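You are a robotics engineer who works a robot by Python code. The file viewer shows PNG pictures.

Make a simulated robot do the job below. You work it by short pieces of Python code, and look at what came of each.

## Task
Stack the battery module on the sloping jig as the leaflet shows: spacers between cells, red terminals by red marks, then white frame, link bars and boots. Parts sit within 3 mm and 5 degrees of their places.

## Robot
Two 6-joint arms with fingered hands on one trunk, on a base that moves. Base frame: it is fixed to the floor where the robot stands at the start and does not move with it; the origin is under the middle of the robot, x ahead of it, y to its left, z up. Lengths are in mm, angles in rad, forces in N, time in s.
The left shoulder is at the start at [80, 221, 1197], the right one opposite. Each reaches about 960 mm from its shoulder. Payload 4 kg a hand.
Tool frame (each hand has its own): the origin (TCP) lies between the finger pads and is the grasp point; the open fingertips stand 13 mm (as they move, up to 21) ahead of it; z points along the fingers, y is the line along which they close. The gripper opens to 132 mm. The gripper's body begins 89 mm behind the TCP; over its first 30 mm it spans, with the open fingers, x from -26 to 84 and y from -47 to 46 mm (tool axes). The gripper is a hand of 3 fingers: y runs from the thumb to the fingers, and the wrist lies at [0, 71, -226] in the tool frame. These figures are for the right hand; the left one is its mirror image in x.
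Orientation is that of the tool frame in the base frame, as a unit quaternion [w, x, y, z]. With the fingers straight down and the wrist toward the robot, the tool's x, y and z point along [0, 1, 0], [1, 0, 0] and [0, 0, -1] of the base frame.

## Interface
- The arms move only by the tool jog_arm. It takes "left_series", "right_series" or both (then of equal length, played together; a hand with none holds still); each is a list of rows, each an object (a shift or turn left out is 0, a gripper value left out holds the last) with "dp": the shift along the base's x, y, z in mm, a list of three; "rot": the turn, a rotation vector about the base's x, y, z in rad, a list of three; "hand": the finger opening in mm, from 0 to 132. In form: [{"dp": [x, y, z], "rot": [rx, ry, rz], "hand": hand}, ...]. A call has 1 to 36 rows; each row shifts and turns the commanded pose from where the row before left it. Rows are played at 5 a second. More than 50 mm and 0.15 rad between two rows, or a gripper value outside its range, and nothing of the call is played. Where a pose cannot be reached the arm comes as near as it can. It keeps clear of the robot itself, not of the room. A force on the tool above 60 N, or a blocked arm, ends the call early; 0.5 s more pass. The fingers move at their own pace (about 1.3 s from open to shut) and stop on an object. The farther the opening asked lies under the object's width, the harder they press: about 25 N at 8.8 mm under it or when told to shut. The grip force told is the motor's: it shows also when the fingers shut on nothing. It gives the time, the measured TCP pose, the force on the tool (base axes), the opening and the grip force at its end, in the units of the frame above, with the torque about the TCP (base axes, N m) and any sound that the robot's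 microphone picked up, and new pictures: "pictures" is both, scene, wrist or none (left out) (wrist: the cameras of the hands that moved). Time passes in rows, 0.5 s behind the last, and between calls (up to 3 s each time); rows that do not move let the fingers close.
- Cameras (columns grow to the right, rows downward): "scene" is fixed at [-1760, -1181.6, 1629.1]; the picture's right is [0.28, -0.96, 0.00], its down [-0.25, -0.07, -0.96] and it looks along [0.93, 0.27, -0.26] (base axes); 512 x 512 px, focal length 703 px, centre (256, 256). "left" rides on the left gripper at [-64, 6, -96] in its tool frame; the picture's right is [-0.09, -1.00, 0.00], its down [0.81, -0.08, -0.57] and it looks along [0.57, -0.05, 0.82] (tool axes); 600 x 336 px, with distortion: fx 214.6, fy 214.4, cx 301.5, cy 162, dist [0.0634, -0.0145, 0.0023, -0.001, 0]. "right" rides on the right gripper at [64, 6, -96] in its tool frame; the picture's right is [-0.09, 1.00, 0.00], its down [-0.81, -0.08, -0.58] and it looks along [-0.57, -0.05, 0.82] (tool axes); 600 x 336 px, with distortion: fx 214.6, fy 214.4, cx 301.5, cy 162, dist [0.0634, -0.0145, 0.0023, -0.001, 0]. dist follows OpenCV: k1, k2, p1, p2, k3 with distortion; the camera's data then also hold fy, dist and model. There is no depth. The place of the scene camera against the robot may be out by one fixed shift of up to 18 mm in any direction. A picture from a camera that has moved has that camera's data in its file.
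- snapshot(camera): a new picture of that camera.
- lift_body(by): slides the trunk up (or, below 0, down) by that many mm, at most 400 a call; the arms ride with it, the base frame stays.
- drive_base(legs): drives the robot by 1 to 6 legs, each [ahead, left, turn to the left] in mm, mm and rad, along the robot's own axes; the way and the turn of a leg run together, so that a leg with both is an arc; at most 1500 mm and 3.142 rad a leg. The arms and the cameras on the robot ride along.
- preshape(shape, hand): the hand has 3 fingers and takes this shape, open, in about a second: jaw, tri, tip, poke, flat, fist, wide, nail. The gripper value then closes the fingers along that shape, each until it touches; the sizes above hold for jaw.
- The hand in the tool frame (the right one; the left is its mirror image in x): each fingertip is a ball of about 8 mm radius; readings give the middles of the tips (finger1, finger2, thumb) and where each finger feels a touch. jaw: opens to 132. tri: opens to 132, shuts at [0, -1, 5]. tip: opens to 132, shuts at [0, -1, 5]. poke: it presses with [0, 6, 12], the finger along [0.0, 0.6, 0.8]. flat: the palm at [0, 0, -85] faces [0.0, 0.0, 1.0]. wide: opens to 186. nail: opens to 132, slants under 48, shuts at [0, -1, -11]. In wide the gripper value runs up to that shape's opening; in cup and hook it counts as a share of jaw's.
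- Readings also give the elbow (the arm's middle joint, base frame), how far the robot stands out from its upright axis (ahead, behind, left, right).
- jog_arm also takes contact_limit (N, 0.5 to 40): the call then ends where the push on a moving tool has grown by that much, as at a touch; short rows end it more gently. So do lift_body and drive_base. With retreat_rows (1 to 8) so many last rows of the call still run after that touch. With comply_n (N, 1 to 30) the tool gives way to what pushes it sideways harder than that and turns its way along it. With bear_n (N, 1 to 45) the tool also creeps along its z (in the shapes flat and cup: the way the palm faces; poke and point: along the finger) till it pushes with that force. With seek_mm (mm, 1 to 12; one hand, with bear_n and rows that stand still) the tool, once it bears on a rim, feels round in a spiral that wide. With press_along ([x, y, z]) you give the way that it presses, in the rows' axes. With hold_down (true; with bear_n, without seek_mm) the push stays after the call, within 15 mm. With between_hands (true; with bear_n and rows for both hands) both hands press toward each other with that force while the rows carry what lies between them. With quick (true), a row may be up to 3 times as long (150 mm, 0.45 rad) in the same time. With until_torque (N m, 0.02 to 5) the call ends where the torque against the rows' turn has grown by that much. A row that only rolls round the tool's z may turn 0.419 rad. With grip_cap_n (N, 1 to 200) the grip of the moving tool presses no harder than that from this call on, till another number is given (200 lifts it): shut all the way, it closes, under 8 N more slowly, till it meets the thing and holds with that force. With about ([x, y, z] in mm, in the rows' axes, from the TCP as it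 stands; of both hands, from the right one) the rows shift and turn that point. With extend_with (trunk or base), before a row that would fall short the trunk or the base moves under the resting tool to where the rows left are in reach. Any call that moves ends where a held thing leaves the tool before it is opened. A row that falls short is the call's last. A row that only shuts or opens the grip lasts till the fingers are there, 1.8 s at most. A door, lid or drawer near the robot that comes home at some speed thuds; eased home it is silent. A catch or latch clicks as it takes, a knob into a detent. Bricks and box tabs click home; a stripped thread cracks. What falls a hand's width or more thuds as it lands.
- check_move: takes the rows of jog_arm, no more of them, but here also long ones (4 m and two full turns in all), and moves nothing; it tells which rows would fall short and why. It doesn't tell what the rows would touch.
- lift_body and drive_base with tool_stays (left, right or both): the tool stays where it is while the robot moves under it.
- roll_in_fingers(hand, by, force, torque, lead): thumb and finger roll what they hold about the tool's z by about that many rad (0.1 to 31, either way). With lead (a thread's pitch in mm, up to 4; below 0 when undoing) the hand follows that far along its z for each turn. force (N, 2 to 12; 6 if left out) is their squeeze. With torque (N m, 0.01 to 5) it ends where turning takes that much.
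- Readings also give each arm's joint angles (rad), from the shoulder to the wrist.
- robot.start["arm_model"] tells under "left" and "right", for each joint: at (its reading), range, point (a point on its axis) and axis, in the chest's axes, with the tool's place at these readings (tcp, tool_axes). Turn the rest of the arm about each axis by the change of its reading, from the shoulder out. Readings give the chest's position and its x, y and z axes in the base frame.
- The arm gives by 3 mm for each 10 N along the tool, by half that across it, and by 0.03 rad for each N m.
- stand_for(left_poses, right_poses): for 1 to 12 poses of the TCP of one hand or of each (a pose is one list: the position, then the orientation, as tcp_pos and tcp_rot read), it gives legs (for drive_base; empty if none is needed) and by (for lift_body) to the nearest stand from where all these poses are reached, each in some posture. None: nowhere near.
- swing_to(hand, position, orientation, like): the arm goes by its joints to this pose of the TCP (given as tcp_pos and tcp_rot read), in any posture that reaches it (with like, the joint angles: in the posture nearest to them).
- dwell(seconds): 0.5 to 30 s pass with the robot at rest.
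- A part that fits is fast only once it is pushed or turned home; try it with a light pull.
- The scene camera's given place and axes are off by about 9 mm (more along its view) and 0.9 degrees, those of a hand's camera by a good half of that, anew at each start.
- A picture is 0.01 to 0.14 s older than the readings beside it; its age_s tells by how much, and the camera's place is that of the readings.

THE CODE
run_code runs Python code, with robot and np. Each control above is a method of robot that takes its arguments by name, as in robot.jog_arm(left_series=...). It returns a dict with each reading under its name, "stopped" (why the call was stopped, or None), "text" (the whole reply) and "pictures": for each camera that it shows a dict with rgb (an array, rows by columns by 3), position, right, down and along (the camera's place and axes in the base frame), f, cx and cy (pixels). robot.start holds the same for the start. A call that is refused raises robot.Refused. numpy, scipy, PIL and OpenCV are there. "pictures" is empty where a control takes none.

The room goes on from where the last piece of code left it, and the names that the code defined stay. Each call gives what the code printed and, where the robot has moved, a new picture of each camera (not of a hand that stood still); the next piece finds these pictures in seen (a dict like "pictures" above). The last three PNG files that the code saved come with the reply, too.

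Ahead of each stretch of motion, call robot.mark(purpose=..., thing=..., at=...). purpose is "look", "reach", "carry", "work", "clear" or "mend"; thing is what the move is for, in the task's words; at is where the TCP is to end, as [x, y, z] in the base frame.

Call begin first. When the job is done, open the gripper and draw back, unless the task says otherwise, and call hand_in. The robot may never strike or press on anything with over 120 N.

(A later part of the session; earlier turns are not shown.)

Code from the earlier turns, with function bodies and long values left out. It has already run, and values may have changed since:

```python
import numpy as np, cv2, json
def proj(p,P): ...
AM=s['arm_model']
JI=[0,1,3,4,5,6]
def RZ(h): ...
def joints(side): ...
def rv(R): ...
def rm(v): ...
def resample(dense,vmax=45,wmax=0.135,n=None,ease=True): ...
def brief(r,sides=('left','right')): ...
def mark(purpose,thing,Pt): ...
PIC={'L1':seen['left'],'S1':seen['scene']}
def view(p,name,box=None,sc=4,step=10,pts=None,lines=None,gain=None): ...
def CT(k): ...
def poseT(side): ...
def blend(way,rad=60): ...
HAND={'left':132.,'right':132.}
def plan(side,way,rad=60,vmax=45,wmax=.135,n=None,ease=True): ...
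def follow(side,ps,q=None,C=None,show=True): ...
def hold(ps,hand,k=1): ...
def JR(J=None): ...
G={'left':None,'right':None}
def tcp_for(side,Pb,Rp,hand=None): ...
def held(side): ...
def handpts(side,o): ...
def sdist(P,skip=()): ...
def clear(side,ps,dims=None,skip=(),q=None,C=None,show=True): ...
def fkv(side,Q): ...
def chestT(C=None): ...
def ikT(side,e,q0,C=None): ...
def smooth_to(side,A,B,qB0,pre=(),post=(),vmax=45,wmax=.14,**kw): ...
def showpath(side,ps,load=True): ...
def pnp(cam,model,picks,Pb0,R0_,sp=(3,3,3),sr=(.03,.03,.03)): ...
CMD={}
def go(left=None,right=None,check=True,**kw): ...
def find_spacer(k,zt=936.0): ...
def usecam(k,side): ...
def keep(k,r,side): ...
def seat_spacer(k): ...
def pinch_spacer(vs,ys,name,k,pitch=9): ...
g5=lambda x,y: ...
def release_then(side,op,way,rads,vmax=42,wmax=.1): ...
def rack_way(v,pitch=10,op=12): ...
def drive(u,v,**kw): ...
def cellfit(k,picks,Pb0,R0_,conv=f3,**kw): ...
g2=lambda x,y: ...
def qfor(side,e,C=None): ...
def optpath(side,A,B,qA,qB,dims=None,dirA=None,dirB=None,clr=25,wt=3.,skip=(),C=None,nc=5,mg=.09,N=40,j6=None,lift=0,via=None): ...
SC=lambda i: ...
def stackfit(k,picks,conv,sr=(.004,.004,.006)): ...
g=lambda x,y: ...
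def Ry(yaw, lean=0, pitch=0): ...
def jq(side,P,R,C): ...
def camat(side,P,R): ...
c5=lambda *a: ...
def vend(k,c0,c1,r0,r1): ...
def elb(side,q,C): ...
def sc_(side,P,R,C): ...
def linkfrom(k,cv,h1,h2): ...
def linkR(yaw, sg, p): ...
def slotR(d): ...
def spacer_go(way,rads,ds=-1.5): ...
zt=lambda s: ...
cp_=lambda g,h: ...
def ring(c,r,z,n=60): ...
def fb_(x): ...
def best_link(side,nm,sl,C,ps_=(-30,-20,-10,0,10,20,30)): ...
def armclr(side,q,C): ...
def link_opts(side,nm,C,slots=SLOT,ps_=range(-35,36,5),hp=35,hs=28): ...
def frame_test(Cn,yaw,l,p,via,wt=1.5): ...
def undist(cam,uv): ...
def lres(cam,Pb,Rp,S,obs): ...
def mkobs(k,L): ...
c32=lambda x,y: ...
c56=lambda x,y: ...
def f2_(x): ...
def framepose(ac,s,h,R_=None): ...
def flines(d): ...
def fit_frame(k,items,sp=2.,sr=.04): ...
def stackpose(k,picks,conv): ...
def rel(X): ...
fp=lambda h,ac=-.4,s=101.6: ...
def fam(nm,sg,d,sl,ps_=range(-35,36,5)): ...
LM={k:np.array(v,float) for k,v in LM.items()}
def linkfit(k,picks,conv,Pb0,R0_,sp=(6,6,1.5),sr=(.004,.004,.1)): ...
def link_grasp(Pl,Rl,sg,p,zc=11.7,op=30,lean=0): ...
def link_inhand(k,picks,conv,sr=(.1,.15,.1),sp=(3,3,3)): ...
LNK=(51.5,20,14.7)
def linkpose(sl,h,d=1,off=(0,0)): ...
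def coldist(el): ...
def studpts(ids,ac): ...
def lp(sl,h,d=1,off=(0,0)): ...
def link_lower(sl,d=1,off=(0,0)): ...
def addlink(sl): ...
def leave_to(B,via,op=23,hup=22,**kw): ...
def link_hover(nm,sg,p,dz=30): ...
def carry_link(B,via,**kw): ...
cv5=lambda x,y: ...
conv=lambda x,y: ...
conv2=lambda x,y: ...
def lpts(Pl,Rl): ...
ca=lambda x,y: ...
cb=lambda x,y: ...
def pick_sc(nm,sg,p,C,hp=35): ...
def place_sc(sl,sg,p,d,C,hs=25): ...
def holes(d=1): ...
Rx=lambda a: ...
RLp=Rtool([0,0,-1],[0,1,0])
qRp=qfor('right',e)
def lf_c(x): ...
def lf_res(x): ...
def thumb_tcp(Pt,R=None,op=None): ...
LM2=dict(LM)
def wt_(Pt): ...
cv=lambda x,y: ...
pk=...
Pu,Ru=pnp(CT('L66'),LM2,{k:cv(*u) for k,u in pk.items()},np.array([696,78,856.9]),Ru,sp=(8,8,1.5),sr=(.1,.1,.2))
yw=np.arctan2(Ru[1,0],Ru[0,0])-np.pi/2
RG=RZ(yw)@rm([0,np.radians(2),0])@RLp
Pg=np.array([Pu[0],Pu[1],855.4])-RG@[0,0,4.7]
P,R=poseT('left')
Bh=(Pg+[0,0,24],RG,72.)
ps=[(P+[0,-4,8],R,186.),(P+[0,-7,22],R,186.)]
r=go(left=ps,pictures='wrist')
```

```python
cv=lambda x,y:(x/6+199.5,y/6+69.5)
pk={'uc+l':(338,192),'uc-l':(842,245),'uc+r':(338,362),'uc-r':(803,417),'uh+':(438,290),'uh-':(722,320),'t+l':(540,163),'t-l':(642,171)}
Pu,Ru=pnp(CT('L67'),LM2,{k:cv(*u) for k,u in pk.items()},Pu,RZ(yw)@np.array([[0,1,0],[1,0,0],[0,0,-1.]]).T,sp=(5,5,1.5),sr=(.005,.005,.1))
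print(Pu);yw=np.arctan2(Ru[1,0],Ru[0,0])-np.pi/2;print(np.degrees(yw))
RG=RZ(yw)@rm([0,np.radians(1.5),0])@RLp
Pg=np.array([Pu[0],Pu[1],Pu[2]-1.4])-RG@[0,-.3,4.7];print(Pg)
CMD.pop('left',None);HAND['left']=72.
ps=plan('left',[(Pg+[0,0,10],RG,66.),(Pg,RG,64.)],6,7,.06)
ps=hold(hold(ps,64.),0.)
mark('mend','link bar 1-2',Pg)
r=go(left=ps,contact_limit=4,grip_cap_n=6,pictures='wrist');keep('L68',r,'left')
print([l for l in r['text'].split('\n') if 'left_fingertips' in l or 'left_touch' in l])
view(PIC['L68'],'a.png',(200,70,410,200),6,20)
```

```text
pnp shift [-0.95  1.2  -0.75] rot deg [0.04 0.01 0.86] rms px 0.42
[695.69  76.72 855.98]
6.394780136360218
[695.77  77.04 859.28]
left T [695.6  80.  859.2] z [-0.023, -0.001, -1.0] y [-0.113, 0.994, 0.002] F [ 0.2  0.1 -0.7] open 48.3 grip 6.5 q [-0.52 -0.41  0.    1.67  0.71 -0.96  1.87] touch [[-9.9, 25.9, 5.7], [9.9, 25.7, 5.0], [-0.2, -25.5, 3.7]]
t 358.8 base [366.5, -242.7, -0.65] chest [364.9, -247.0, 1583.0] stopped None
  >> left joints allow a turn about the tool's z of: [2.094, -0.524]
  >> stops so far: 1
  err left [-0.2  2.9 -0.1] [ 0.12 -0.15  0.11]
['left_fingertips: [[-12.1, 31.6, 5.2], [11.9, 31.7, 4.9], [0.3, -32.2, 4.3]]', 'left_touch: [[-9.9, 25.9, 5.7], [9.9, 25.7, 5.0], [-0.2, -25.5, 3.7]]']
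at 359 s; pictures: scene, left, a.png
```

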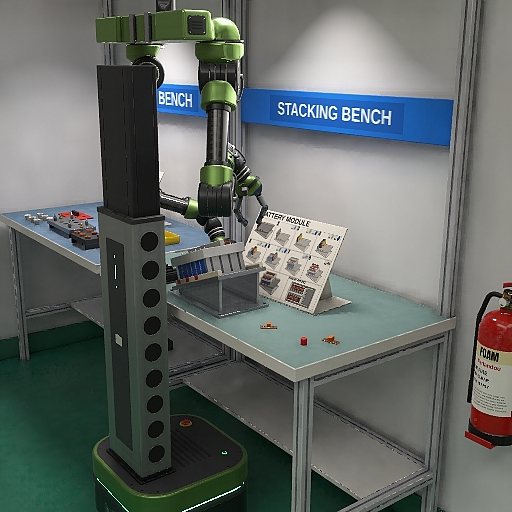

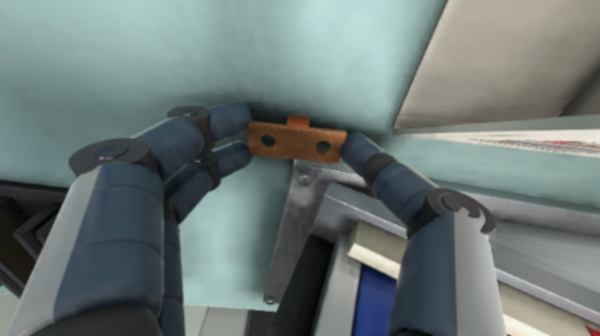

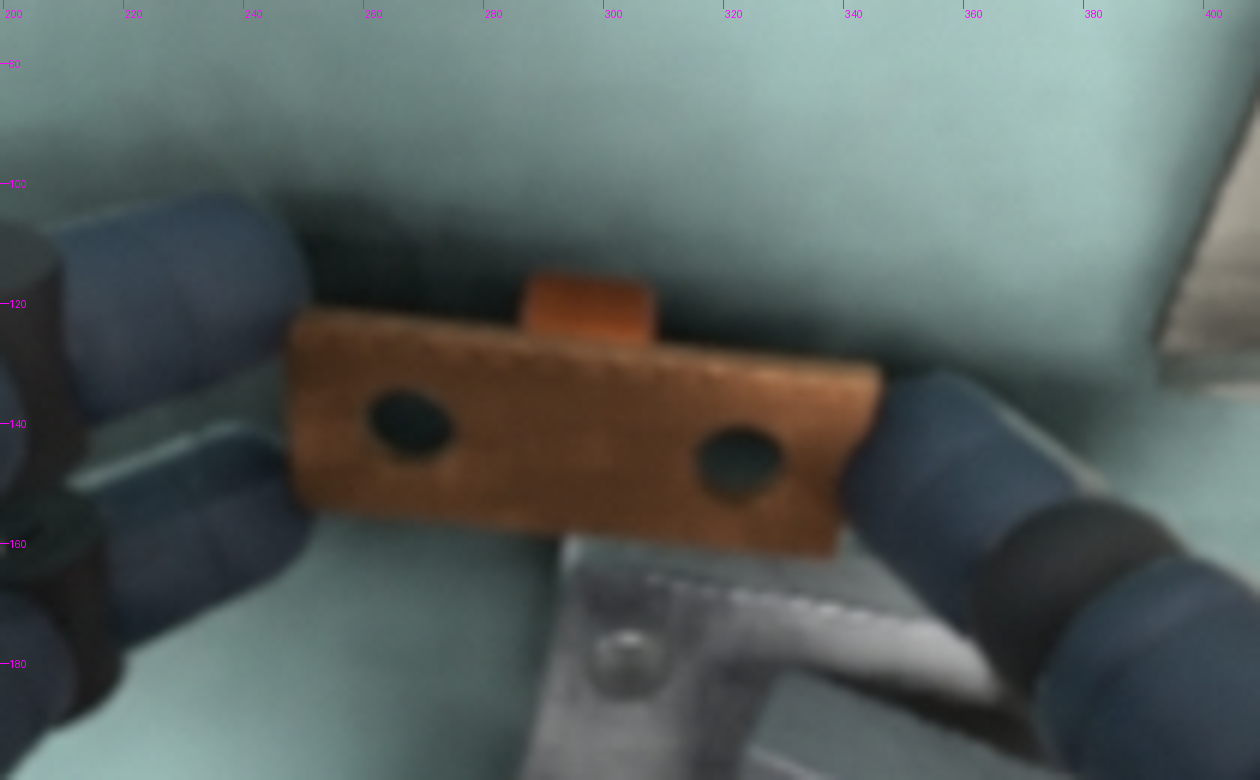

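```python
PL,RL=poseT('left')
A_=np.array([[0,1,0],[-1,0,0],[0,0,1.]]).T
pk={'uc+l':(290,335),'uc-l':(882,385),'uc-r':(835,556),'uh+':(410,428),'uh-':(738,463),'t+l':(530,272),'t-l':(652,284)}
Pb,Rp=pnp(CT('L68'),LM2,{k:cv(*u) for k,u in pk.items()},PL+RL@[0,.1,3.6],RL@A_,sp=(1,1,1.5),sr=(.05,.03,.02))
G['left']=(RL.T@(Pb-PL),RL.T@Rp);print(G['left'])
C0=chestT()[0];qL0=joints('left');qR0=joints('right')
Rrel=linkR(0,-1,-4)[0]
F2=np.diag([-1,-1,1.])
def rgrasp(Pl,Rl,flip,zc=11.,back=0,op=34.):
    Rl_=Rl@F2 if flip else Rl;R=Rl_@Rrel
    return (Pl+Rl[:,2]*zc-R@[0,1.4,5.3]-R[:,2]*back,R,op)
def ho(x,flip):
    Rl=rm(x[3:]);Pl=x[:3]*200;eL=tcp_for('left',Pl,Rl,0.);return Pl,Rl,eL,rgrasp(Pl,Rl,flip),rgrasp(Pl,Rl,flip,back=45)
def ho_cost(x,flip,show=False):
    Pl,Rl,eL,eR,eB=ho(x,flip)
    aL,qL=sc_('left',eL[0],eL[1],C0);aR,qR=sc_('right',eR[0],eR[1],C0);aB,qB=sc_('right',eB[0],eB[1],C0)
    if qL is None or qR is None or qB is None: return 99
    dm=[]
    for sd,e,o in(('left',eL,50),('right',eB,34),('right',eR,34)):
        H=handpts(sd,o);dm.append((sdist(e[0]+H[:,:3]@e[1].T,())[0]-H[:,3]).min())
    c=np.linalg.norm(qL-qL0)*.6+np.linalg.norm(qR-qRp)+np.linalg.norm(qB-qR0)*.7+20*sum(max(0,.22-a) for a in(aL,aR,aB))+.1*sum(max(0,50-d) for d in dm)+10*max(0,.6-abs(qR[5]))+10*max(0,.6-abs(qB[5]))
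    if show: print('cost %.2f'%c,'P',Pl.round(),'tab',Rl[:,2].round(2),'long',Rl[:,0].round(2),'m',np.round([aL,aR,aB],2),'d',np.round(dm),qL.round(2),qR.round(2),qB.round(2))
    return c
from scipy.optimize import minimize
sols=[]
for P0,tab,lg in(([740,90,1160],[-.2,-.95,.2],[-.75,0,-.65]),([700,140,1100],[-.3,-.9,.3],[-.9,.2,-.3]),([740,90,1160],[0,-.9,.4],[-.4,-.35,-.85])):
  for flip in(0,1):
    tab=np.array(tab)/np.linalg.norm(tab);lg=np.array(lg,float);lg-=tab*(lg@tab);lg/=np.linalg.norm(lg)
    x0=np.r_[np.array(P0)/200,rv(np.array([lg,np.cross(tab,lg),tab]).T)]
    if ho_cost(x0,flip)>40: continue
    s=minimize(ho_cost,x0,args=(flip,),method='Nelder-Mead',options=dict(maxfev=700,initial_simplex=np.vstack([x0,x0+np.eye(6)*.15])));sols.append((s.fun,s.x,flip));print(flip,end=' ');ho_cost(s.x,flip,True)
```

```text
pnp shift [ 0.04 -1.2   0.23] rot deg [-4.53 -0.23 -0.02] rms px 0.61
(array([0.74, 0.12, 3.81]), array([[ 0.  , -1.  , -0.08],
       [ 1.  ,  0.  , -0.  ],
       [ 0.  , -0.08,  1.  ]]))
0 cost 3.36 P [ 778.  241. 1209.] tab [-0.01 -0.78  0.62] long [-0.72 -0.43 -0.55] m [0.22 0.35 0.22] d [130. 165. 167.] [ 0.54 -0.16  0.    1.26  2.64 -1.79  2.57] [-0.94  0.01  0.    2.22 -0.2  -1.62 -1.21] [-0.87 -0.02  0.    2.35 -0.17 -1.71 -1.27]
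1 cost 7.81 P [ 761.   87. 1134.] tab [-0.4  -0.91  0.08] long [-0.73  0.26 -0.63] m [0.22 0.41 0.22] d [84. 61. 50.] [ 0.21 -0.12  0.    1.36  2.07 -1.79  2.4 ] [-0.18 -0.43  0.    1.77  1.99 -1.6   0.58] [ 0.03 -0.48  0.    1.81  1.95 -1.79  0.65]
0 cost 3.40 P [ 723.  211. 1162.] tab [ 0.18 -0.72  0.67] long [-0.74 -0.55 -0.39] m [0.22 0.32 0.22] d [ 50. 138. 144.] [ 0.59 -0.34  0.    1.22  2.64 -1.79  2.49] [-0.91 -0.08  0.    2.22 -0.06 -1.69 -1.28] [-0.83 -0.09  0.    2.33 -0.02 -1.78 -1.36]
1 cost 7.62 P [ 759.   88. 1230.] tab [-0.46 -0.84 -0.3 ] long [-0.48  0.51 -0.71] m [0.22 0.4  0.22] d [139.  50.  53.] [ 0.2  -0.13  0.    1.89  1.9  -1.79  2.6 ] [-0.3  -0.45  0.    1.82  2.22 -1.61  0.21] [-0.11 -0.51  0.    1.82  2.19 -1.79  0.27]
0 cost 3.39 P [ 828.  234. 1242.] tab [-0.13 -0.78  0.61] long [-0.76 -0.32 -0.57] m [0.22 0.31 0.22] d [163. 180. 176.] [ 0.42 -0.05  0.    1.26  2.64 -1.71  2.63] [-0.88  0.1   0.    2.22 -0.25 -1.7  -1.17] [-0.83  0.07  0.    2.35 -0.23 -1.79 -1.23]
1 cost 7.68 P [ 696.   89. 1264.] tab [-0.44 -0.9   0.03] long [-0.49  0.21 -0.85] m [0.22 0.26 0.22] d [148. 171. 162.] [ 0.21 -0.3   0.    1.91  2.24 -1.79  2.5 ] [-0.27 -0.68  0.    2.31  1.84 -1.46  0.54] [ 0.03 -0.75  0.    2.35  1.85 -1.76  0.59]
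at 359 s; pictures: none, as the robot has not moved
```

```python
xh=(sols[0][1]*.35+sols[2][1]*.65) if np.linalg.norm(sols[0][1][3:]-sols[2][1][3:])<1 else sols[2][1].copy()
xh[:3]+=np.array([0,-15,0])/200
ho_cost(xh,0,True)
Plh,Rlh,eL,eR,eB=ho(xh,0)
CMD.pop('left',None);CMD.pop('right',None);HAND['left']=0.;HAND['right']=28.
PL,RL=poseT('left')
AL=(PL+[1,2,14],RL,0.)
psL=smooth_to('left',AL,eL,qfor('left',eL),dims=(52,50,15),dirA=[.15,.35,1],clr=35,wt=0,nc=5,vmax=45,wmax=.147,via=[(730,150,960)])
showpath('left',psL,False);foL=clear('left',psL,(52,50,15))
PR,RR=poseT('right')
d=optpath('right',(PR,RR,28.),eB,joints('right'),qfor('right',eB),clr=40,wt=0,nc=4,dirB=eB[1][:,2])
psR=resample(d,45,.14,n=len(psL));showpath('right',psR,False);foR=clear('right',psR)
def armpts(side,e,f,o):
    H=handpts(side,o);X=np.c_[e[0]+H[:,:3]@e[1].T,H[:,3]];pts=f[2]
    Y=np.array([[*(pts[3]+(pts[5]-pts[3])*t),50] for t in np.linspace(0,1,7)]);return np.r_[X,Y]
def mutual(psL,foL,psR,foR,oL=48):
    out=[]
    for i in range(max(len(psL),len(psR))):
        a=armpts('left',psL[min(i,len(psL)-1)],foL[min(i,len(psL)-1)],oL);e=psR[min(i,len(psR)-1)];b=armpts('right',e,foR[min(i,len(psR)-1)],e[2])
        out.append(round(float((np.linalg.norm(a[:,None,:3]-b[None,:,:3],axis=2)-a[:,None,3]-b[None,:,3]).min())))
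    return out
print(mutual(psL,foL,psR,foR))
f1=follow('right',[eR],foR[-1][0],show=False);print('at grasp',mutual(psL[-1:],foL[-1:],[eR],f1),mutual(psL[-1:],foL[-1:],[(eR[0],eR[1],14.)],f1))
```

```text
cost 4.53 P [ 742.  207. 1179.] tab [ 0.12 -0.75  0.66] long [-0.73 -0.51 -0.45] m [0.19 0.31 0.19] d [ 79. 139. 140.] [ 0.5  -0.3   0.    1.26  2.67 -1.76  2.46] [-0.89 -0.08  0.    2.26 -0.09 -1.67 -1.28] [-0.81 -0.1   0.    2.37 -0.05 -1.76 -1.36]
697,83,880 t3; 704,94,916 t10; 711,103,951 t18; 719,114,985 t26; 725,125,1018 t34; 730,135,1051 t41; 733,143,1082 t49; 735,149,1111 t57; 735,156,1136 t64; 734,164,1156 t72; 732,175,1171 t80; 730,184,1181 t88; 730,193,1186 t95; 730,199,1188 t103; 732,203,1187 t110; 735,206,1184 t118; 738,207,1180 t126; 741,208,1177 t132; 742,208,1175 t134
left rows 19 worst margin (np.float64(0.09), 9) maxerr 0.0 q end [ 0.49 -0.3   0.    1.26  2.67 -1.76  2.47] elbow [ 450.  211. 1214.] min elbow z 1211
h20:slope p1:slope m0.73 | h37:leaflet p26:frameS m0.73 | h49:frameS p26:frameS m0.56 | h60:frameS p38:frameS m0.40 | h79:leaflet p68:frameS m0.27 | h95:leaflet p91:leaflet m0.18 | h110:leaflet p104:leaflet m0.13 | h124:leaflet p116:leaflet m0.10 | h138:leaflet p129:leaflet m0.09 | h154:leaflet p143:leaflet m0.09 | h170:leaflet p156:leaflet m0.09 | h184:leaflet p169:leaflet m0.10 | h196:leaflet p178:leaflet m0.11 | h189:rack p185:leaflet m0.14 | h159:rack p189:leaflet m0.16 | h130:rack p190:leaflet m0.20 | h103:rack p188:leaflet m0.22 | h86:rack p186:leaflet m0.24 | h79:rack p184:leaflet m0.19
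698,-110,1109 t5; 703,-93,1114 t4; 707,-75,1119 t5; 711,-58,1125 t8; 715,-41,1131 t10; 718,-24,1137 t13; 722,-7,1144 t16; 725,9,1151 t19; 728,26,1159 t23; 731,42,1167 t26; 733,58,1176 t29; 736,75,1184 t32; 739,91,1193 t35; 741,107,1202 t38; 744,123,1211 t41; 746,138,1217 t45; 747,149,1219 t48; 748,156,1218 t50; 747,158,1216 t51
right rows 19 worst margin (np.float64(0.09), 4) maxerr 0.0 q end [-0.81 -0.1   0.    2.37 -0.05 -1.76 -1.35] elbow [ 519. -194. 1206.] min elbow z 1206
h60:frameS m0.10 | h71:frameS m0.09 | h82:lk56 m0.09 | h92:lk56 m0.09 | h105:lk56 m0.09 | h117:leaflet m0.09 | h116:leaflet m0.09 | h115:leaflet m0.09 | h114:leaflet m0.09 | h113:leaflet m0.09 | h114:leaflet m0.09 | h115:leaflet m0.09 | h119:leaflet m0.09 | h125:leaflet m0.10 | h133:leaflet m0.11 | h139:leaflet m0.13 | h141:leaflet m0.17 | h140:leaflet m0.19 | h139:leaflet m0.19
[140, 136, 138, 133, 125, 114, 101, 86, 76, 70, 66, 63, 59, 53, 48, 46, 46, 45, 43]
at grasp [10] [7]
at 359 s; pictures: none, as the robot has not moved
```

```python
mark('mend','link bar 1-2',eL[0])
r=go(left=psL,right=psR,pictures='both');keep('L69',r,'left');keep('R45',r,'right')
print([l for l in r['text'].split('\n') if 'fingertips' in l or '_touch' in l])
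Pb,Rp=held('left');u=np.ravel(proj(CT('R45'),Pb+Rp@[0,0,5]));print(u)
view(PIC['R45'],'a.png',(245,50,365,160),10,10,pts=[np.ravel(proj(CT('R45'),Pb+Rp@LM[k])) for k in LM])
print({k:((np.ravel(proj(CT('R45'),Pb+Rp@LM[k]))-[244.5,49.5])*10).round().tolist() for k in LM})
```

```text
left T [ 744.6  209.5 1173.7] z [0.067, -0.711, 0.7] y [-0.734, -0.51, -0.448] F [-0.6  0.1 -0.2] open 48.1 grip 6.5 q [ 0.49 -0.3   0.    1.25  2.68 -1.76  2.46] touch [[-10.2, 26.4, 5.0], [10.2, 26.3, 5.2], [-0.4, -25.4, 3.6]]
right T [ 747.7  156.7 1215.5] z [-0.063, 0.779, -0.624] y [-0.668, 0.432, 0.606] F [-0.5 -0.6 -0.3] open 31.5 grip 0.0 q [-0.81 -0.11  0.    2.39 -0.06 -1.76 -1.35] touch None
t 363.2 base [366.5, -242.7, -0.65] chest [366.3, -247.0, 1582.7] stopped None
  >> left joints allow a turn about the tool's z of: [0.349, -0.524]
  >> right joints allow a turn about the tool's z of: [0.349, -1.396]
  >> stops so far: 1
  err left [ 2.1  0.5 -2.2] [-0.04  0.26  0.33]
  err right [-0.1 -1.3 -0.9] [-0.09 -0.01 -0.11]
['left_fingertips: [[-12.1, 31.6, 5.2], [11.9, 31.7, 4.9], [0.3, -32.2, 4.3]]', 'left_touch: [[-10.2, 26.4, 5.0], [10.2, 26.3, 5.2], [-0.4, -25.4, 3.6]]', 'right_fingertips: [[12.3, 24.6, 5.2], [-12.5, 24.6, 6.0], [0.2, -25.8, 4.1]]']
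[298.29 108.31]
{'h+': [517.0, 371.0], 'h-': [557.0, 750.0], 'c+l': [349.0, 223.0], 't+l': [385.0, 590.0], 'b+l': [393.0, 514.0], 'c+r': [651.0, 194.0], 't+r': [677.0, 565.0], 'b+r': [668.0, 490.0], 'c-l': [447.0, 874.0], 't-l': [407.0, 732.0], 'b-l': [414.0, 651.0], 'c-r': [690.0, 855.0], 't-r': [685.0, 709.0], 'b-r': [677.0, 629.0]}
at 363 s; pictures: scene, right, left, a.png
```

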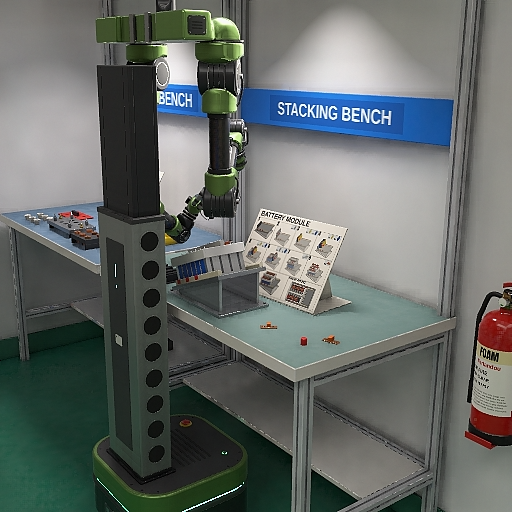

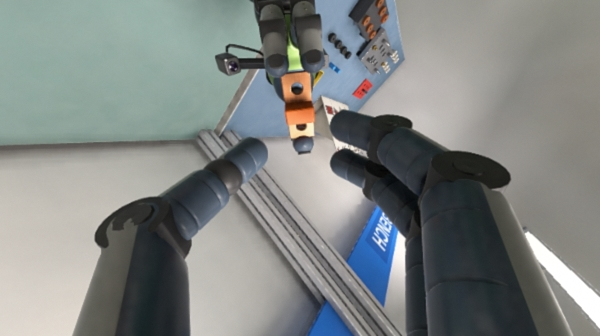

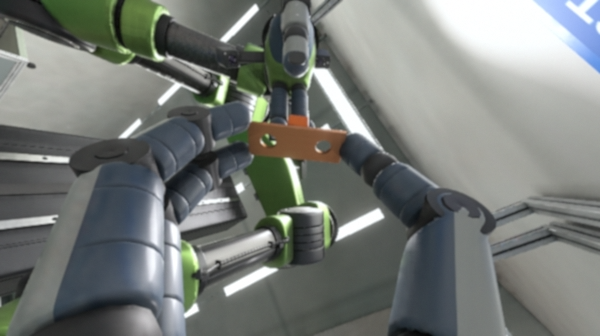

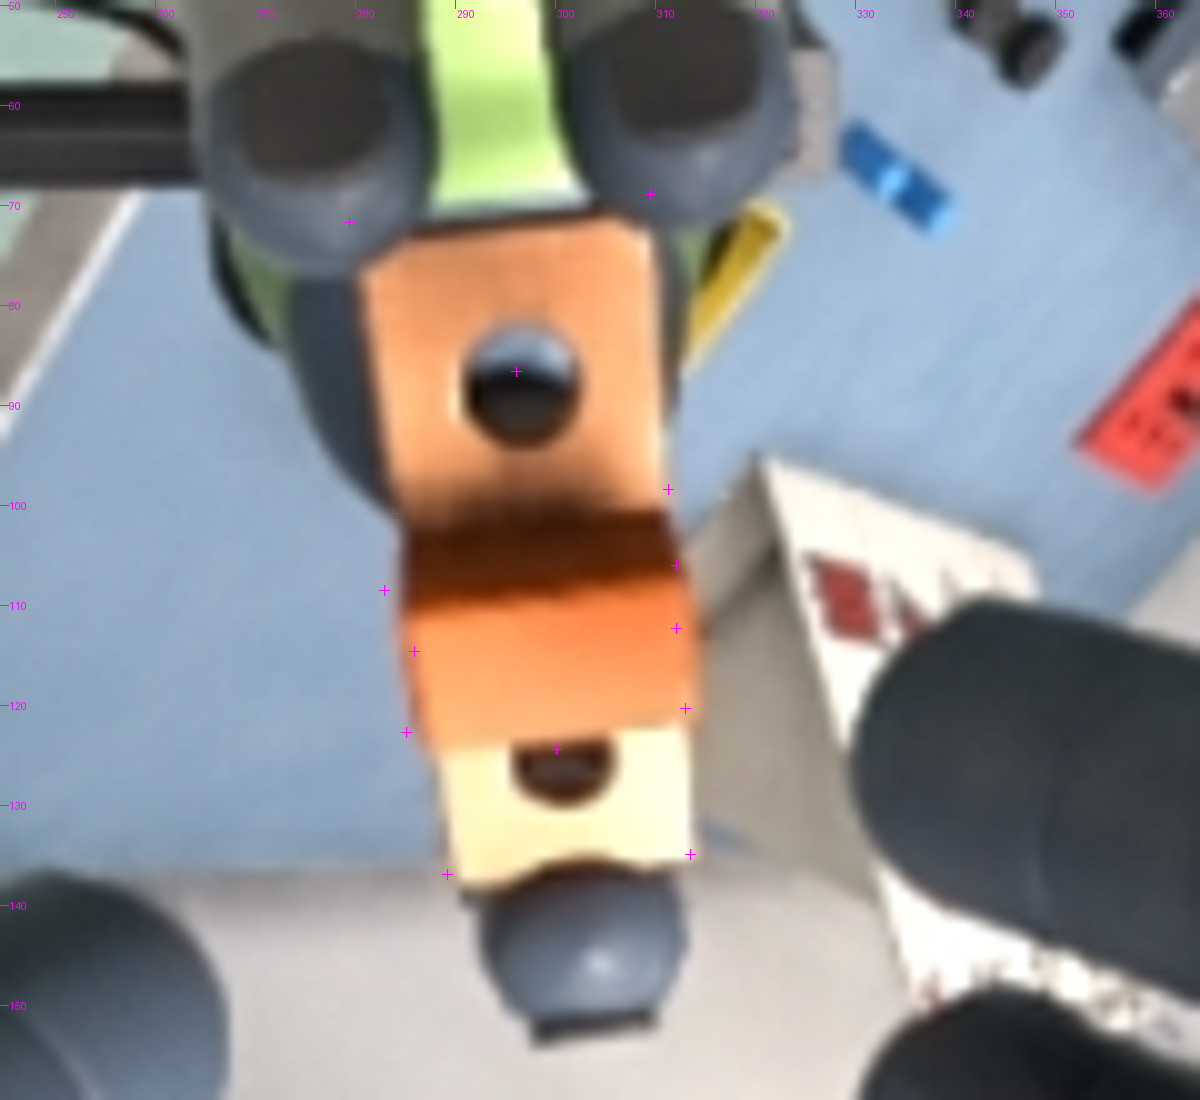

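```python
cv=lambda x,y:(x/10+244.5,y/10+49.5)
pk={'h+':(522,386),'b+l':(403,530),'b+r':(668,510),'t+l':(402,615),'t+r':(697,577),'t-l':(425,757),'t-r':(697,722),'c-l':(456,887),'c-r':(695,862),'c+r':(652,215)}
Pl,Rl=pnp(CT('R45'),LM,{k:cv(*u) for k,u in pk.items()},Pb,Rp,sp=(1.5,1.5,1.5),sr=(.03,.03,.03))
eR=rgrasp(Pl,Rl,0,zc=10.8,op=31.);CMD.pop('right',None);HAND['right']=34.
ps=plan('right',[rgrasp(Pl,Rl,0,zc=10.8,back=16,op=34.),(eR[0],eR[1],34.)],8,10,.06)
showpath('right',ps,False);follow('right',ps)
mark('mend','link bar 1-2',eR[0])
r=go(right=ps,contact_limit=2.5,pictures='wrist');keep('R46',r,'right')
r2=robot.snapshot(camera='left');keep('L70',r2,'left')
print([l for l in r['text'].split('\n') if 'fingertips' in l or '_touch' in l])
view(PIC['R46'],'a.png',(245,70,365,200),9,10)
view(PIC['L70'],'b.png',(220,70,380,200),7,10)
```

```text
pnp shift [-1.22 -0.14  0.04] rot deg [ 2.61 -0.77  0.32] rms px 0.34
747,161,1214 t51; 747,167,1209 t51; 747,174,1204 t50; 747,181,1199 t49; 746,188,1193 t49; 746,193,1189 t49; 746,195,1187 t49
right rows 7 worst margin (np.float64(0.2), 0) maxerr 0.0 q end [-0.92 -0.06  0.    2.25 -0.15 -1.7  -1.28] elbow [ 529. -181. 1206.] min elbow z 1206
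right T [ 745.6  195.2 1185.5] z [-0.055, 0.752, -0.657] y [-0.685, 0.45, 0.573] F [ 0.1 -0.6  0.3] open 31.5 grip 0.0 q [-0.92 -0.07  0.    2.26 -0.15 -1.7  -1.29] touch None
t 365.7 base [366.5, -242.7, -0.65] chest [366.5, -246.8, 1582.7] stopped None
  >> right joints allow a turn about the tool's z of: [0.349, -1.396]
  >> stops so far: 1
  err right [-0.6 -0.3 -1.9] [-0.   -0.18  0.53]
['left_fingertips: [[-12.1, 31.6, 5.2], [11.9, 31.7, 4.9], [0.3, -32.2, 4.3]]', 'left_touch: [[-9.5, 25.1, 5.5], [9.7, 26.1, 5.1], [0.2, -26.1, 4.0]]', 'right_fingertips: [[12.3, 24.6, 5.2], [-12.5, 24.6, 6.0], [0.2, -25.8, 4.1]]']
at 366 s; pictures: scene, right, a.png, b.png
```

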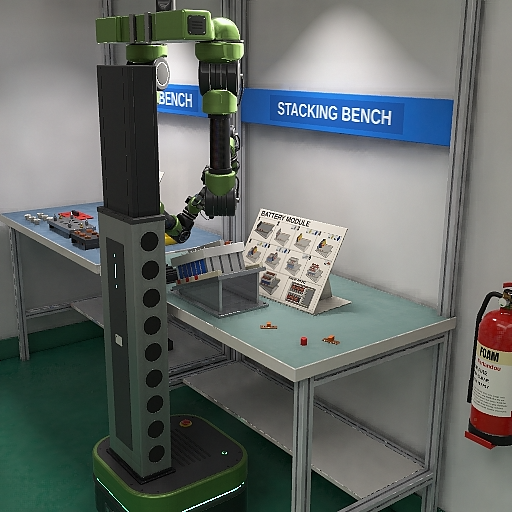

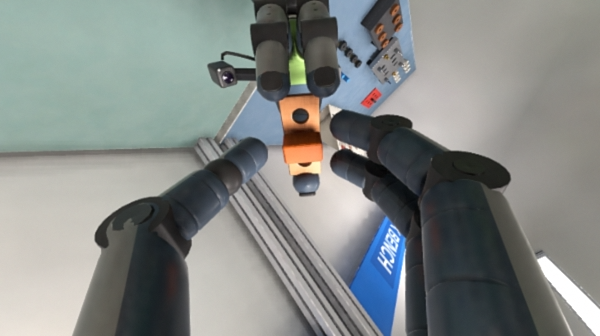

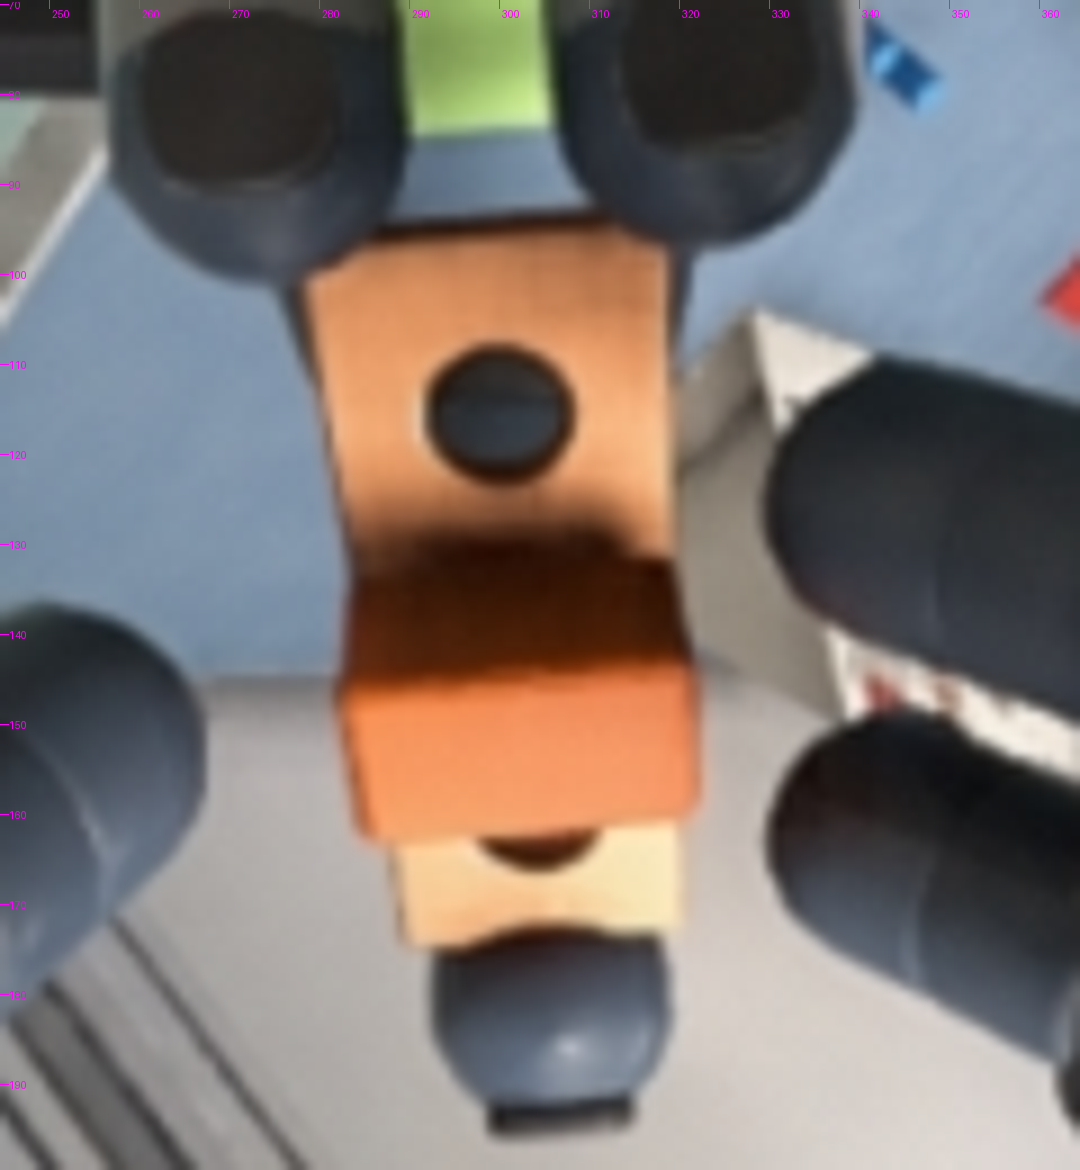

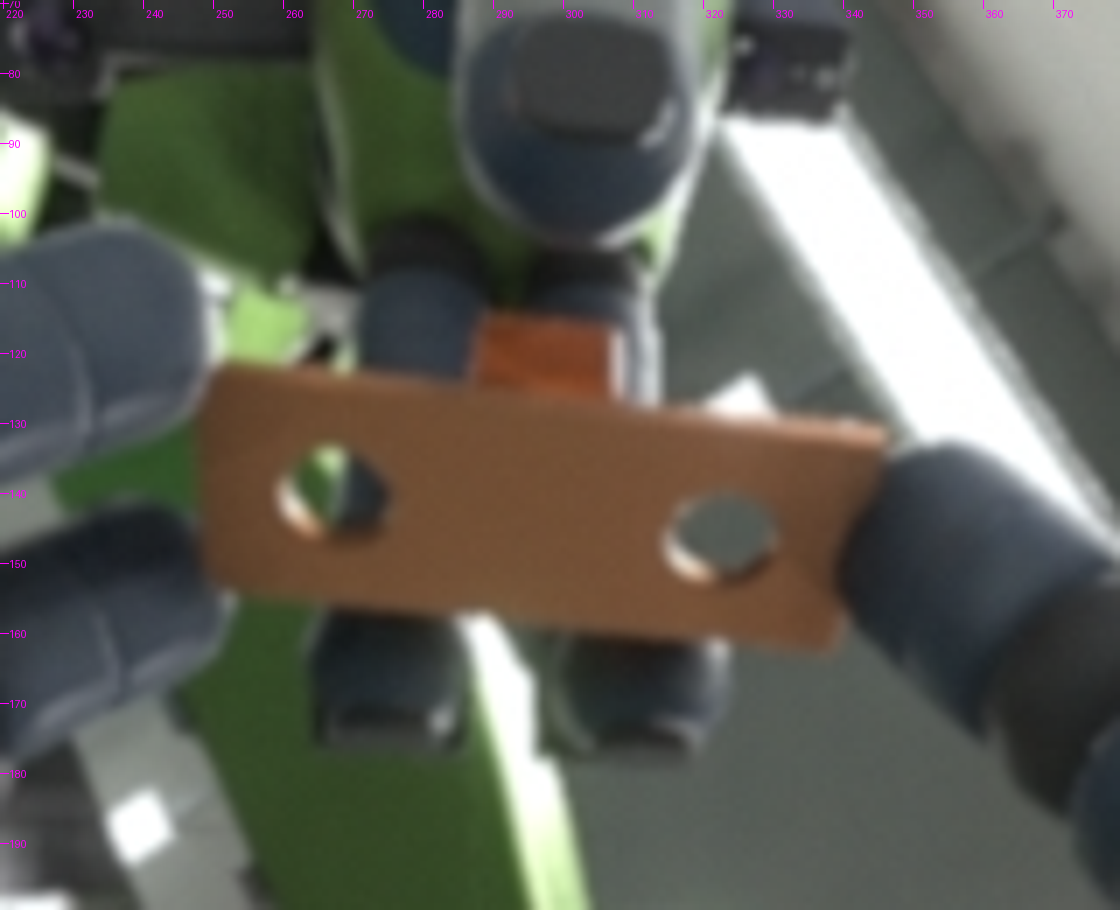

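```python
cv=lambda x,y:(x/9+244.5,y/9+69.5)
pk={'h+':(500,414),'b+l':(353,575),'b+r':(672,560),'t+l':(340,690),'t+r':(697,660),'t-l':(362,843),'t-r':(700,812),'c-l':(405,947),'c-r':(683,928)}
Pl,Rl=pnp(CT('R46'),LM,{k:cv(*u) for k,u in pk.items()},Pl,Rl,sp=(2,2,2),sr=(.03,.03,.03))
P,R=poseT('right')
for t in([12,15,5.3],[-12,15,5.3],[0,-17,4.2]): print('tip in link frame',(Rl.T@(P+R@t-Pl)).round(1))
print(np.degrees(rv((Rl@Rrel).T@R)))
```

```text
pnp shift [-0.57 -0.33 -0.79] rot deg [ 0.61  0.1  -0.21] rms px 0.40
tip in link frame [ 12.6 -13.   10.7]
tip in link frame [-11.4 -13.2  12.3]
tip in link frame [ 0.3 18.9 12.2]
[-0.69  0.25 -0.58]
at 366 s; pictures: none, as the robot has not moved
```

```python
mark('mend','link bar 1-2',P)
r=robot.jog_arm(right_series=[{'hand':0},{'hand':0}],grip_cap_n=4.5);brief(r,['right']);HAND['right']=0.
print([l for l in r['text'].split('\n') if 'fingertips' in l or '_touch' in l])
t=r.get('right_touch')
if t is not None and all(x is not None for x in t) and 11<r['right_opening']<18:
    r=robot.jog_arm(left_series=[{'hand':72}],grip_cap_n=200);brief(r);HAND['left']=72.
    print([l for l in r['text'].split('\n') if 'fingertips' in l or '_touch' in l])
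r=robot.snapshot(camera='right');keep('R47',r,'right')
view(PIC['R47'],'a.png',(245,70,365,200),9,10)
```

```text
right T [ 745.5  195.2 1185.3] z [-0.055, 0.75, -0.659] y [-0.685, 0.452, 0.571] F [0.4 0.8 1.1] open 12.0 grip 4.5 q [-0.92 -0.07  0.    2.26 -0.15 -1.7  -1.29] touch [[7.4, 11.8, 6.7], [-5.6, 11.7, 7.1], [0.7, -8.0, 3.8]]
t 367.0 base [366.5, -242.7, -0.65] chest [366.4, -246.9, 1582.7] stopped None
  >> right joints allow a turn about the tool's z of: [0.349, -1.396]
  >> stops so far: 1
['left_fingertips: [[-12.1, 31.6, 5.2], [11.9, 31.7, 4.9], [0.3, -32.2, 4.3]]', 'left_touch: [[-11.2, 26.2, 4.5], [9.2, 26.0, 5.2], [0.0, -25.8, 3.8]]', 'right_fingertips: [[12.7, 15.2, 6.5], [-11.4, 14.5, 5.7], [0.3, -15.9, 3.7]]', 'right_touch: [[7.4, 11.8, 6.7], [-5.6, 11.7, 7.1], [0.7, -8.0, 3.8]]']
left T [ 743.   208.5 1176.1] z [0.067, -0.713, 0.698] y [-0.734, -0.509, -0.449] F [-0.6  0.  -0.9] open 70.6 grip 0.0 q [ 0.49 -0.31  0.    1.26  2.68 -1.76  2.46] touch None
right T [ 745.6  195.  1185.2] z [-0.055, 0.75, -0.659] y [-0.685, 0.452, 0.571] F [-0.7 -0.   0. ] open 12.2 grip 4.3 q [-0.92 -0.07  0.    2.26 -0.15 -1.7  -1.29] touch [[7.1, 11.9, 5.7], [-6.2, 11.6, 6.2], [-0.1, -9.6, 3.6]]
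t 368.9 base [366.5, -242.7, -0.65] chest [366.4, -246.9, 1582.7] stopped None
  >> left joints allow a turn about the tool's z of: [0.349, -0.524]
  >> stops so far: 1
['left_fingertips: [[-12.1, 44.2, 5.4], [12.3, 43.9, 4.3], [0.4, -44.1, 4.0]]', 'right_fingertips: [[12.7, 15.2, 6.5], [-11.4, 14.5, 5.7], [0.2, -15.8, 3.9]]', 'right_touch: [[7.1, 11.9, 5.7], [-6.2, 11.6, 6.2], [-0.1, -9.6, 3.6]]']
at 369 s; pictures: scene, right, left, a.png
```

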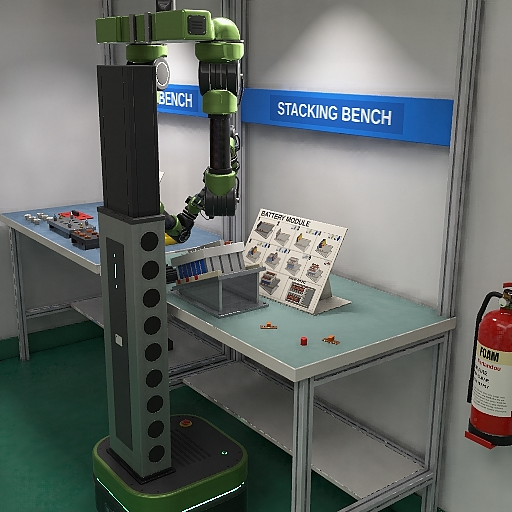

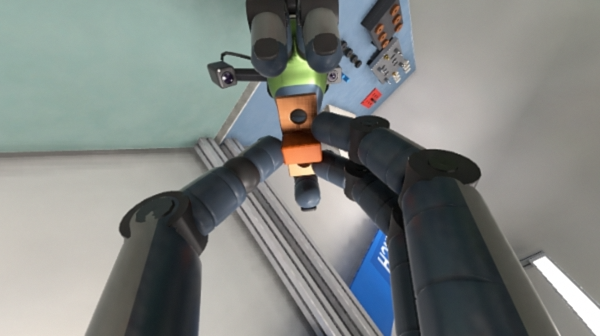

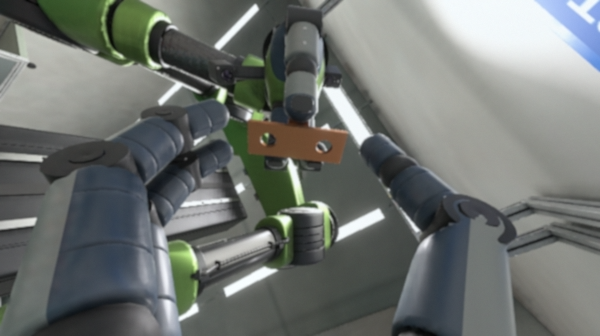

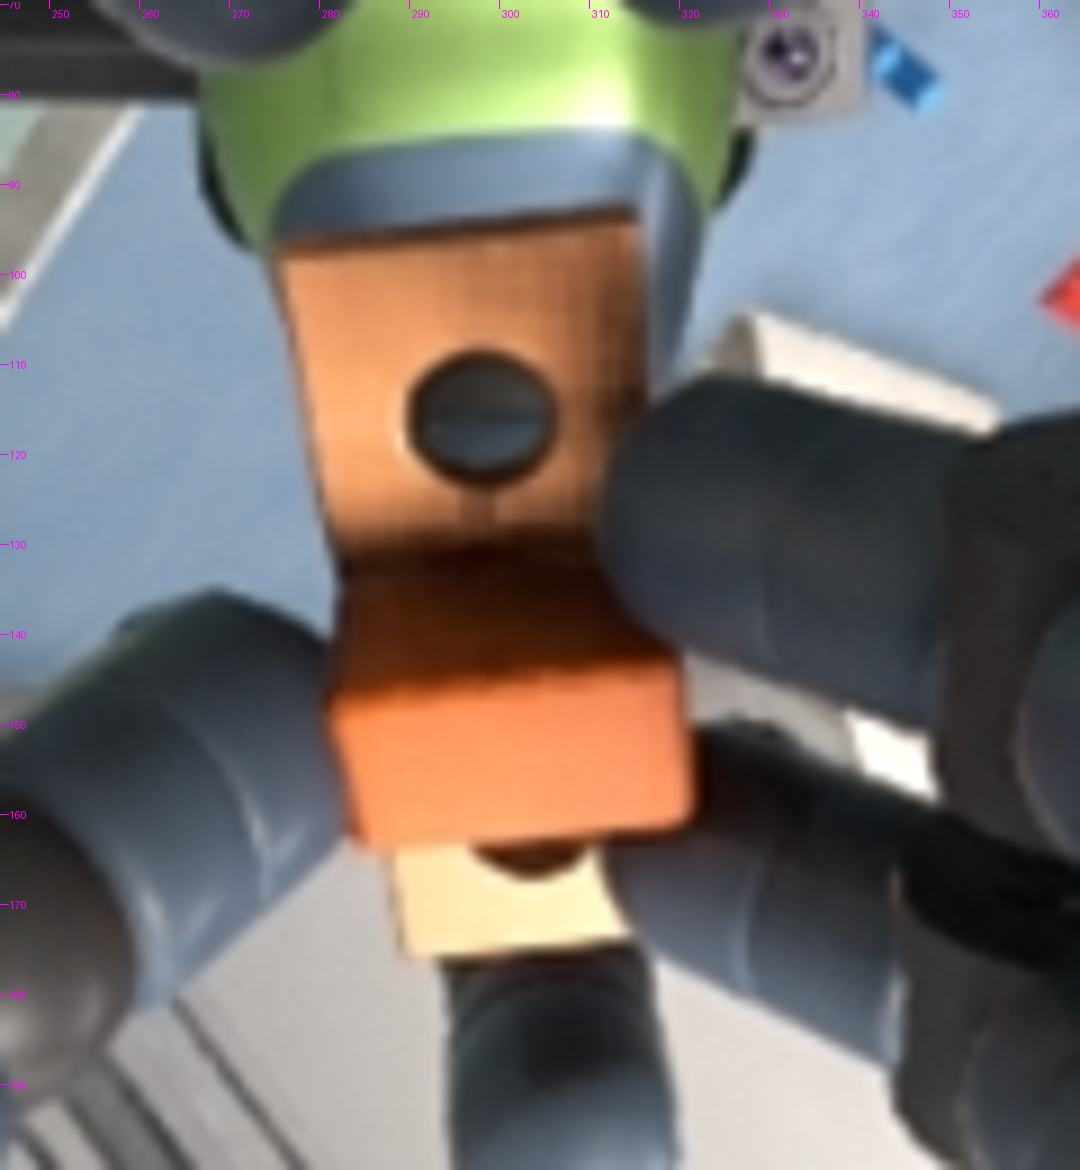

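```python
P,R=poseT('right');G['right']=(R.T@(Pl-P),R.T@Rl);G.pop('left',None)
link_inhand('R47',{'c+l':(277,260),'c+r':(640,220),'h+':(481,417),'b+l':(340,578),'t+l':(328,703),'t+r':(685,660),'t-l':(360,853),'t-r':(693,822),'c-l':(405,957)},cv,sr=(.05,.05,.08),sp=(2,2,1.5))
C0=chestT()[0]
B=linkpose('12',113,1);print(jq('right',B[0],B[1],C0))
CMD.pop('right',None);CMD.pop('left',None)
A=(P-R[:,2]*12,R,0.)
psR=smooth_to('right',A,B,qfor('right',B),dims=LNK,dirA=-R[:,2]+[-.3,-.3,-.2],dirB=-JR()[:,2]+[0,.1,0],clr=30,wt=0,nc=4,vmax=42,wmax=.14)
showpath('right',psR);foR=clear('right',psR,LNK)
PL,RL=poseT('left');qL=joints('left')
qP=np.array([-.05,-.35,0,1.5,2.0,-1.25,2.3]);p_,R_,el_,wr_=fkv('left',qP[JI][None]);eP=(p_[0]+C0,R_[0],60.);print(eP[0],eP[1][:,2],wr_[0]+C0)
AL=(PL-RL[:,2]*14,RL,72.)
d=blend([(PL,RL,72.),AL],5)+optpath('left',AL,eP,ikT('left',AL,qL)[0],qP,dirA=-RL[:,2]+[0,.4,.2],clr=50,wt=0,nc=3)[1:]
psL=resample(d,42,.14,n=len(psR)-1);showpath('left',psL,False);foL=clear('left',psL)
print(mutual(psL,foL,psR,foR,72))
```

```text
pnp shift [0.84 0.79 1.04] rot deg [ 0.17 -0.09  1.82] rms px 0.37
in tool [ 0.79  1.25 15.42] long axis [ 1.   -0.02 -0.07] normal [-0.07  0.01 -1.  ]
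m0.18 j4 1.92 j7 -1.98
746,184,1195 t45; 740,174,1191 t39; 729,160,1178 t33; 715,145,1159 t27; 701,130,1139 t21; 687,115,1118 t15; 673,100,1098 t10; 659,85,1077 t7; 645,70,1056 t9; 636,57,1034 t14; 633,50,1017 t19; 632,48,1009 t21
right rows 12 worst margin (np.float64(0.14), 3) maxerr 0.0 q end [-1.42 -0.19  0.    1.92 -0.75 -1.83 -1.97] elbow [ 515. -225. 1207.] min elbow z 1206
h145:leaflet p192:leaflet m0.26 | h144:leaflet p185:leaflet m0.19 | h139:leaflet p179:leaflet m0.15 | h134:leaflet p171:leaflet m0.14 | h131:leaflet p159:studs m0.14 | h131:leaflet p133:studs m0.14 | h114:studs p107:studs m0.15 | h88:studs p81:studs m0.15 | h63:studs p57:studs m0.15 | h38:studs p33:studs m0.16 | h19:studs p17:studs m0.17 | h11:studs p9:studs m0.18
[ 734.27    2.73 1069.16] [-0.23 -0.97 -0.  ] [ 722.39  237.5  1044.12]
742,218,1166 t134; 742,212,1162 t129; 742,193,1151 t124; 741,166,1137 t119; 739,137,1123 t114; 737,109,1111 t110; 735,81,1099 t105; 735,56,1090 t100; 735,31,1080 t95; 734,12,1072 t91; 734,3,1069 t90
left rows 11 worst margin (np.float64(0.18), 1) maxerr 0.0 q end [-0.05 -0.35  0.    1.5   2.   -1.25  2.3 ] elbow [ 425.  252. 1218.] min elbow z 1211
h71:rack m0.21 | h82:rack m0.18 | h88:rack m0.18 | h91:rack m0.20 | h95:rack m0.25 | h101:rack m0.32 | h85:leaflet m0.41 | h66:leaflet m0.52 | h52:leaflet m0.63 | h42:leaflet m0.71 | h39:leaflet m0.70
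[31, 33, 26, 15, 7, 0, -4, -8, -5, -2, -2, 1]
at 369 s; pictures: none, as the robot has not moved
```

```python
HL=handpts('left',60);rgL=np.array(AM['left']['range'])[JI]
def pc(x,show=False):
    p_,R_,el_,wr_=fkv('left',x[None]);X=p_[0]+C0+HL[:,:3]@R_[0].T
    vmin=(X[:,1]-HL[:,3]).min();dm=min((sdist(X+s_,())[0]-HL[:,3]).min() for s_ in(np.zeros(3),np.array([-141,-26,0])))
    m=np.minimum(x-rgL[:,0],rgL[:,1]-x).min();cd=coldist(el_)[0]
    if show: print('TCP',(p_[0]+C0).round(),'z',R_[0][:,2].round(2),'wrist',(wr_[0]+C0).round(),'elbow',(el_[0]+C0).round(),'vmin %.0f d %.0f m %.2f cd %.0f'%(vmin,dm,m,cd),x.round(2))
    return np.linalg.norm((x-qL[JI])*[1,1,1,.5,.5,.5])+.02*max(0,310-vmin)+.03*max(0,80-dm)+10*max(0,.15-m)+.05*max(0,115-cd)
s=minimize(pc,qL[JI]+[-.4,0,0,-.1,.3,0],method='Nelder-Mead',options=dict(maxfev=2000));pc(s.x,True)
qP=np.zeros(7);qP[JI]=s.x
p_,R_,el_,wr_=fkv('left',s.x[None]);eP=(p_[0]+C0,R_[0],60.)
d=blend([(PL,RL,72.),AL],5)+optpath('left',AL,eP,ikT('left',AL,qL)[0],qP,dirA=-RL[:,2]+[0,.6,.4],clr=50,wt=0,nc=3)[1:]
psL=resample(d,30,.12);showpath('left',psL,False);foL=clear('left',psL)
print(mutual(psL,foL,psR,foR,72))
```

```text
TCP [ 831.  199. 1310.] z [-0.67 -0.52  0.53] wrist [ 935.  320. 1136.] elbow [ 606.  263. 1217.] vmin 178 d 121 m 0.15 cd 289 [ 0.17  0.14  1.3   2.71 -1.86  2.85]
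742,218,1166 t134; 745,218,1171 t133; 755,218,1188 t132; 769,216,1211 t131; 783,212,1235 t130; 798,208,1259 t128; 813,205,1283 t125; 824,202,1301 t123; 829,200,1309 t122
left rows 9 worst margin (np.float64(0.14), 2) maxerr 0.0 q end [ 0.17  0.14  0.    1.3   2.71 -1.86  2.85] elbow [ 605.  264. 1217.] min elbow z 1206
h70:rack m0.21 | h90:rack m0.16 | h109:table m0.14 | h132:table m0.15 | h158:table m0.16 | h172:leaflet m0.16 | h163:wall m0.16 | h135:wall m0.15 | h122:wall m0.15
[31, 27, 11, 31, 74, 86, 101, 95, 80, 67, 58, 55]
at 369 s; pictures: none, as the robot has not moved
```

```python
best=[]
for x0 in ([-.2,-.3,1.6,.7,-1.3,1.6],[-.3,-.3,1.5,1.5,-1.0,2.2],[-.4,-.3,1.3,2.5,-1.0,2.3],[0.1,-.3,1.5,1.2,-1.2,2.0],[-.5,-.3,1.3,2.6,-1.6,2.4]):
    s=minimize(pc,np.array(x0),method='Nelder-Mead',options=dict(maxfev=2500));best.append((s.fun,s.x));print('%.2f'%s.fun,end=' ');pc(s.x,True)
print(np.array(AM['left']['axis'])[0], qL)
```

```text
2.12 TCP [ 155.  489. 1138.] z [0.08 0.43 0.9 ] wrist [197. 356. 947.] elbow [ 353.  303. 1248.] vmin 310 d 205 m 0.15 cd 179 [-0.33 -0.58  0.19 -0.51 -1.86  2.85]
1.62 TCP [ 83. 325. 768.] z [-0.88 -0.19 -0.44] wrist [247. 378. 929.] elbow [ 357.  325. 1251.] vmin 310 d 152 m 0.30 cd 201 [-0.45 -0.59  0.34  1.59 -0.39  2.  ]
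4.44 TCP [ 585.  157. 1389.] z [-0.81 -0.55  0.21] wrist [ 746.  288. 1275.] elbow [ 411.  229. 1222.] vmin 140 d 273 m 0.15 cd 122 [ 0.17 -0.39  2.23  2.71 -1.86  2.85]
2.23 TCP [982. 438. 938.] z [ 0.54  0.73 -0.43] wrist [ 808.  320. 1045.] elbow [ 513.  246. 1206.] vmin 274 d 80 m 1.04 cd 202 [ 0.24 -0.12  1.31  0.92 -0.1   0.8 ]
3.80 TCP [ 640.  175. 1317.] z [-0.63 -0.57  0.53] wrist [ 737.  303. 1144.] elbow [ 412.  221. 1222.] vmin 154 d 205 m 0.15 cd 115 [ 0.25 -0.4   1.85  2.71 -1.86  2.85]
[-0. -0.  1.] [ 0.49 -0.31  0.    1.26  2.68 -1.76  2.46]
at 369 s; pictures: none, as the robot has not moved
```

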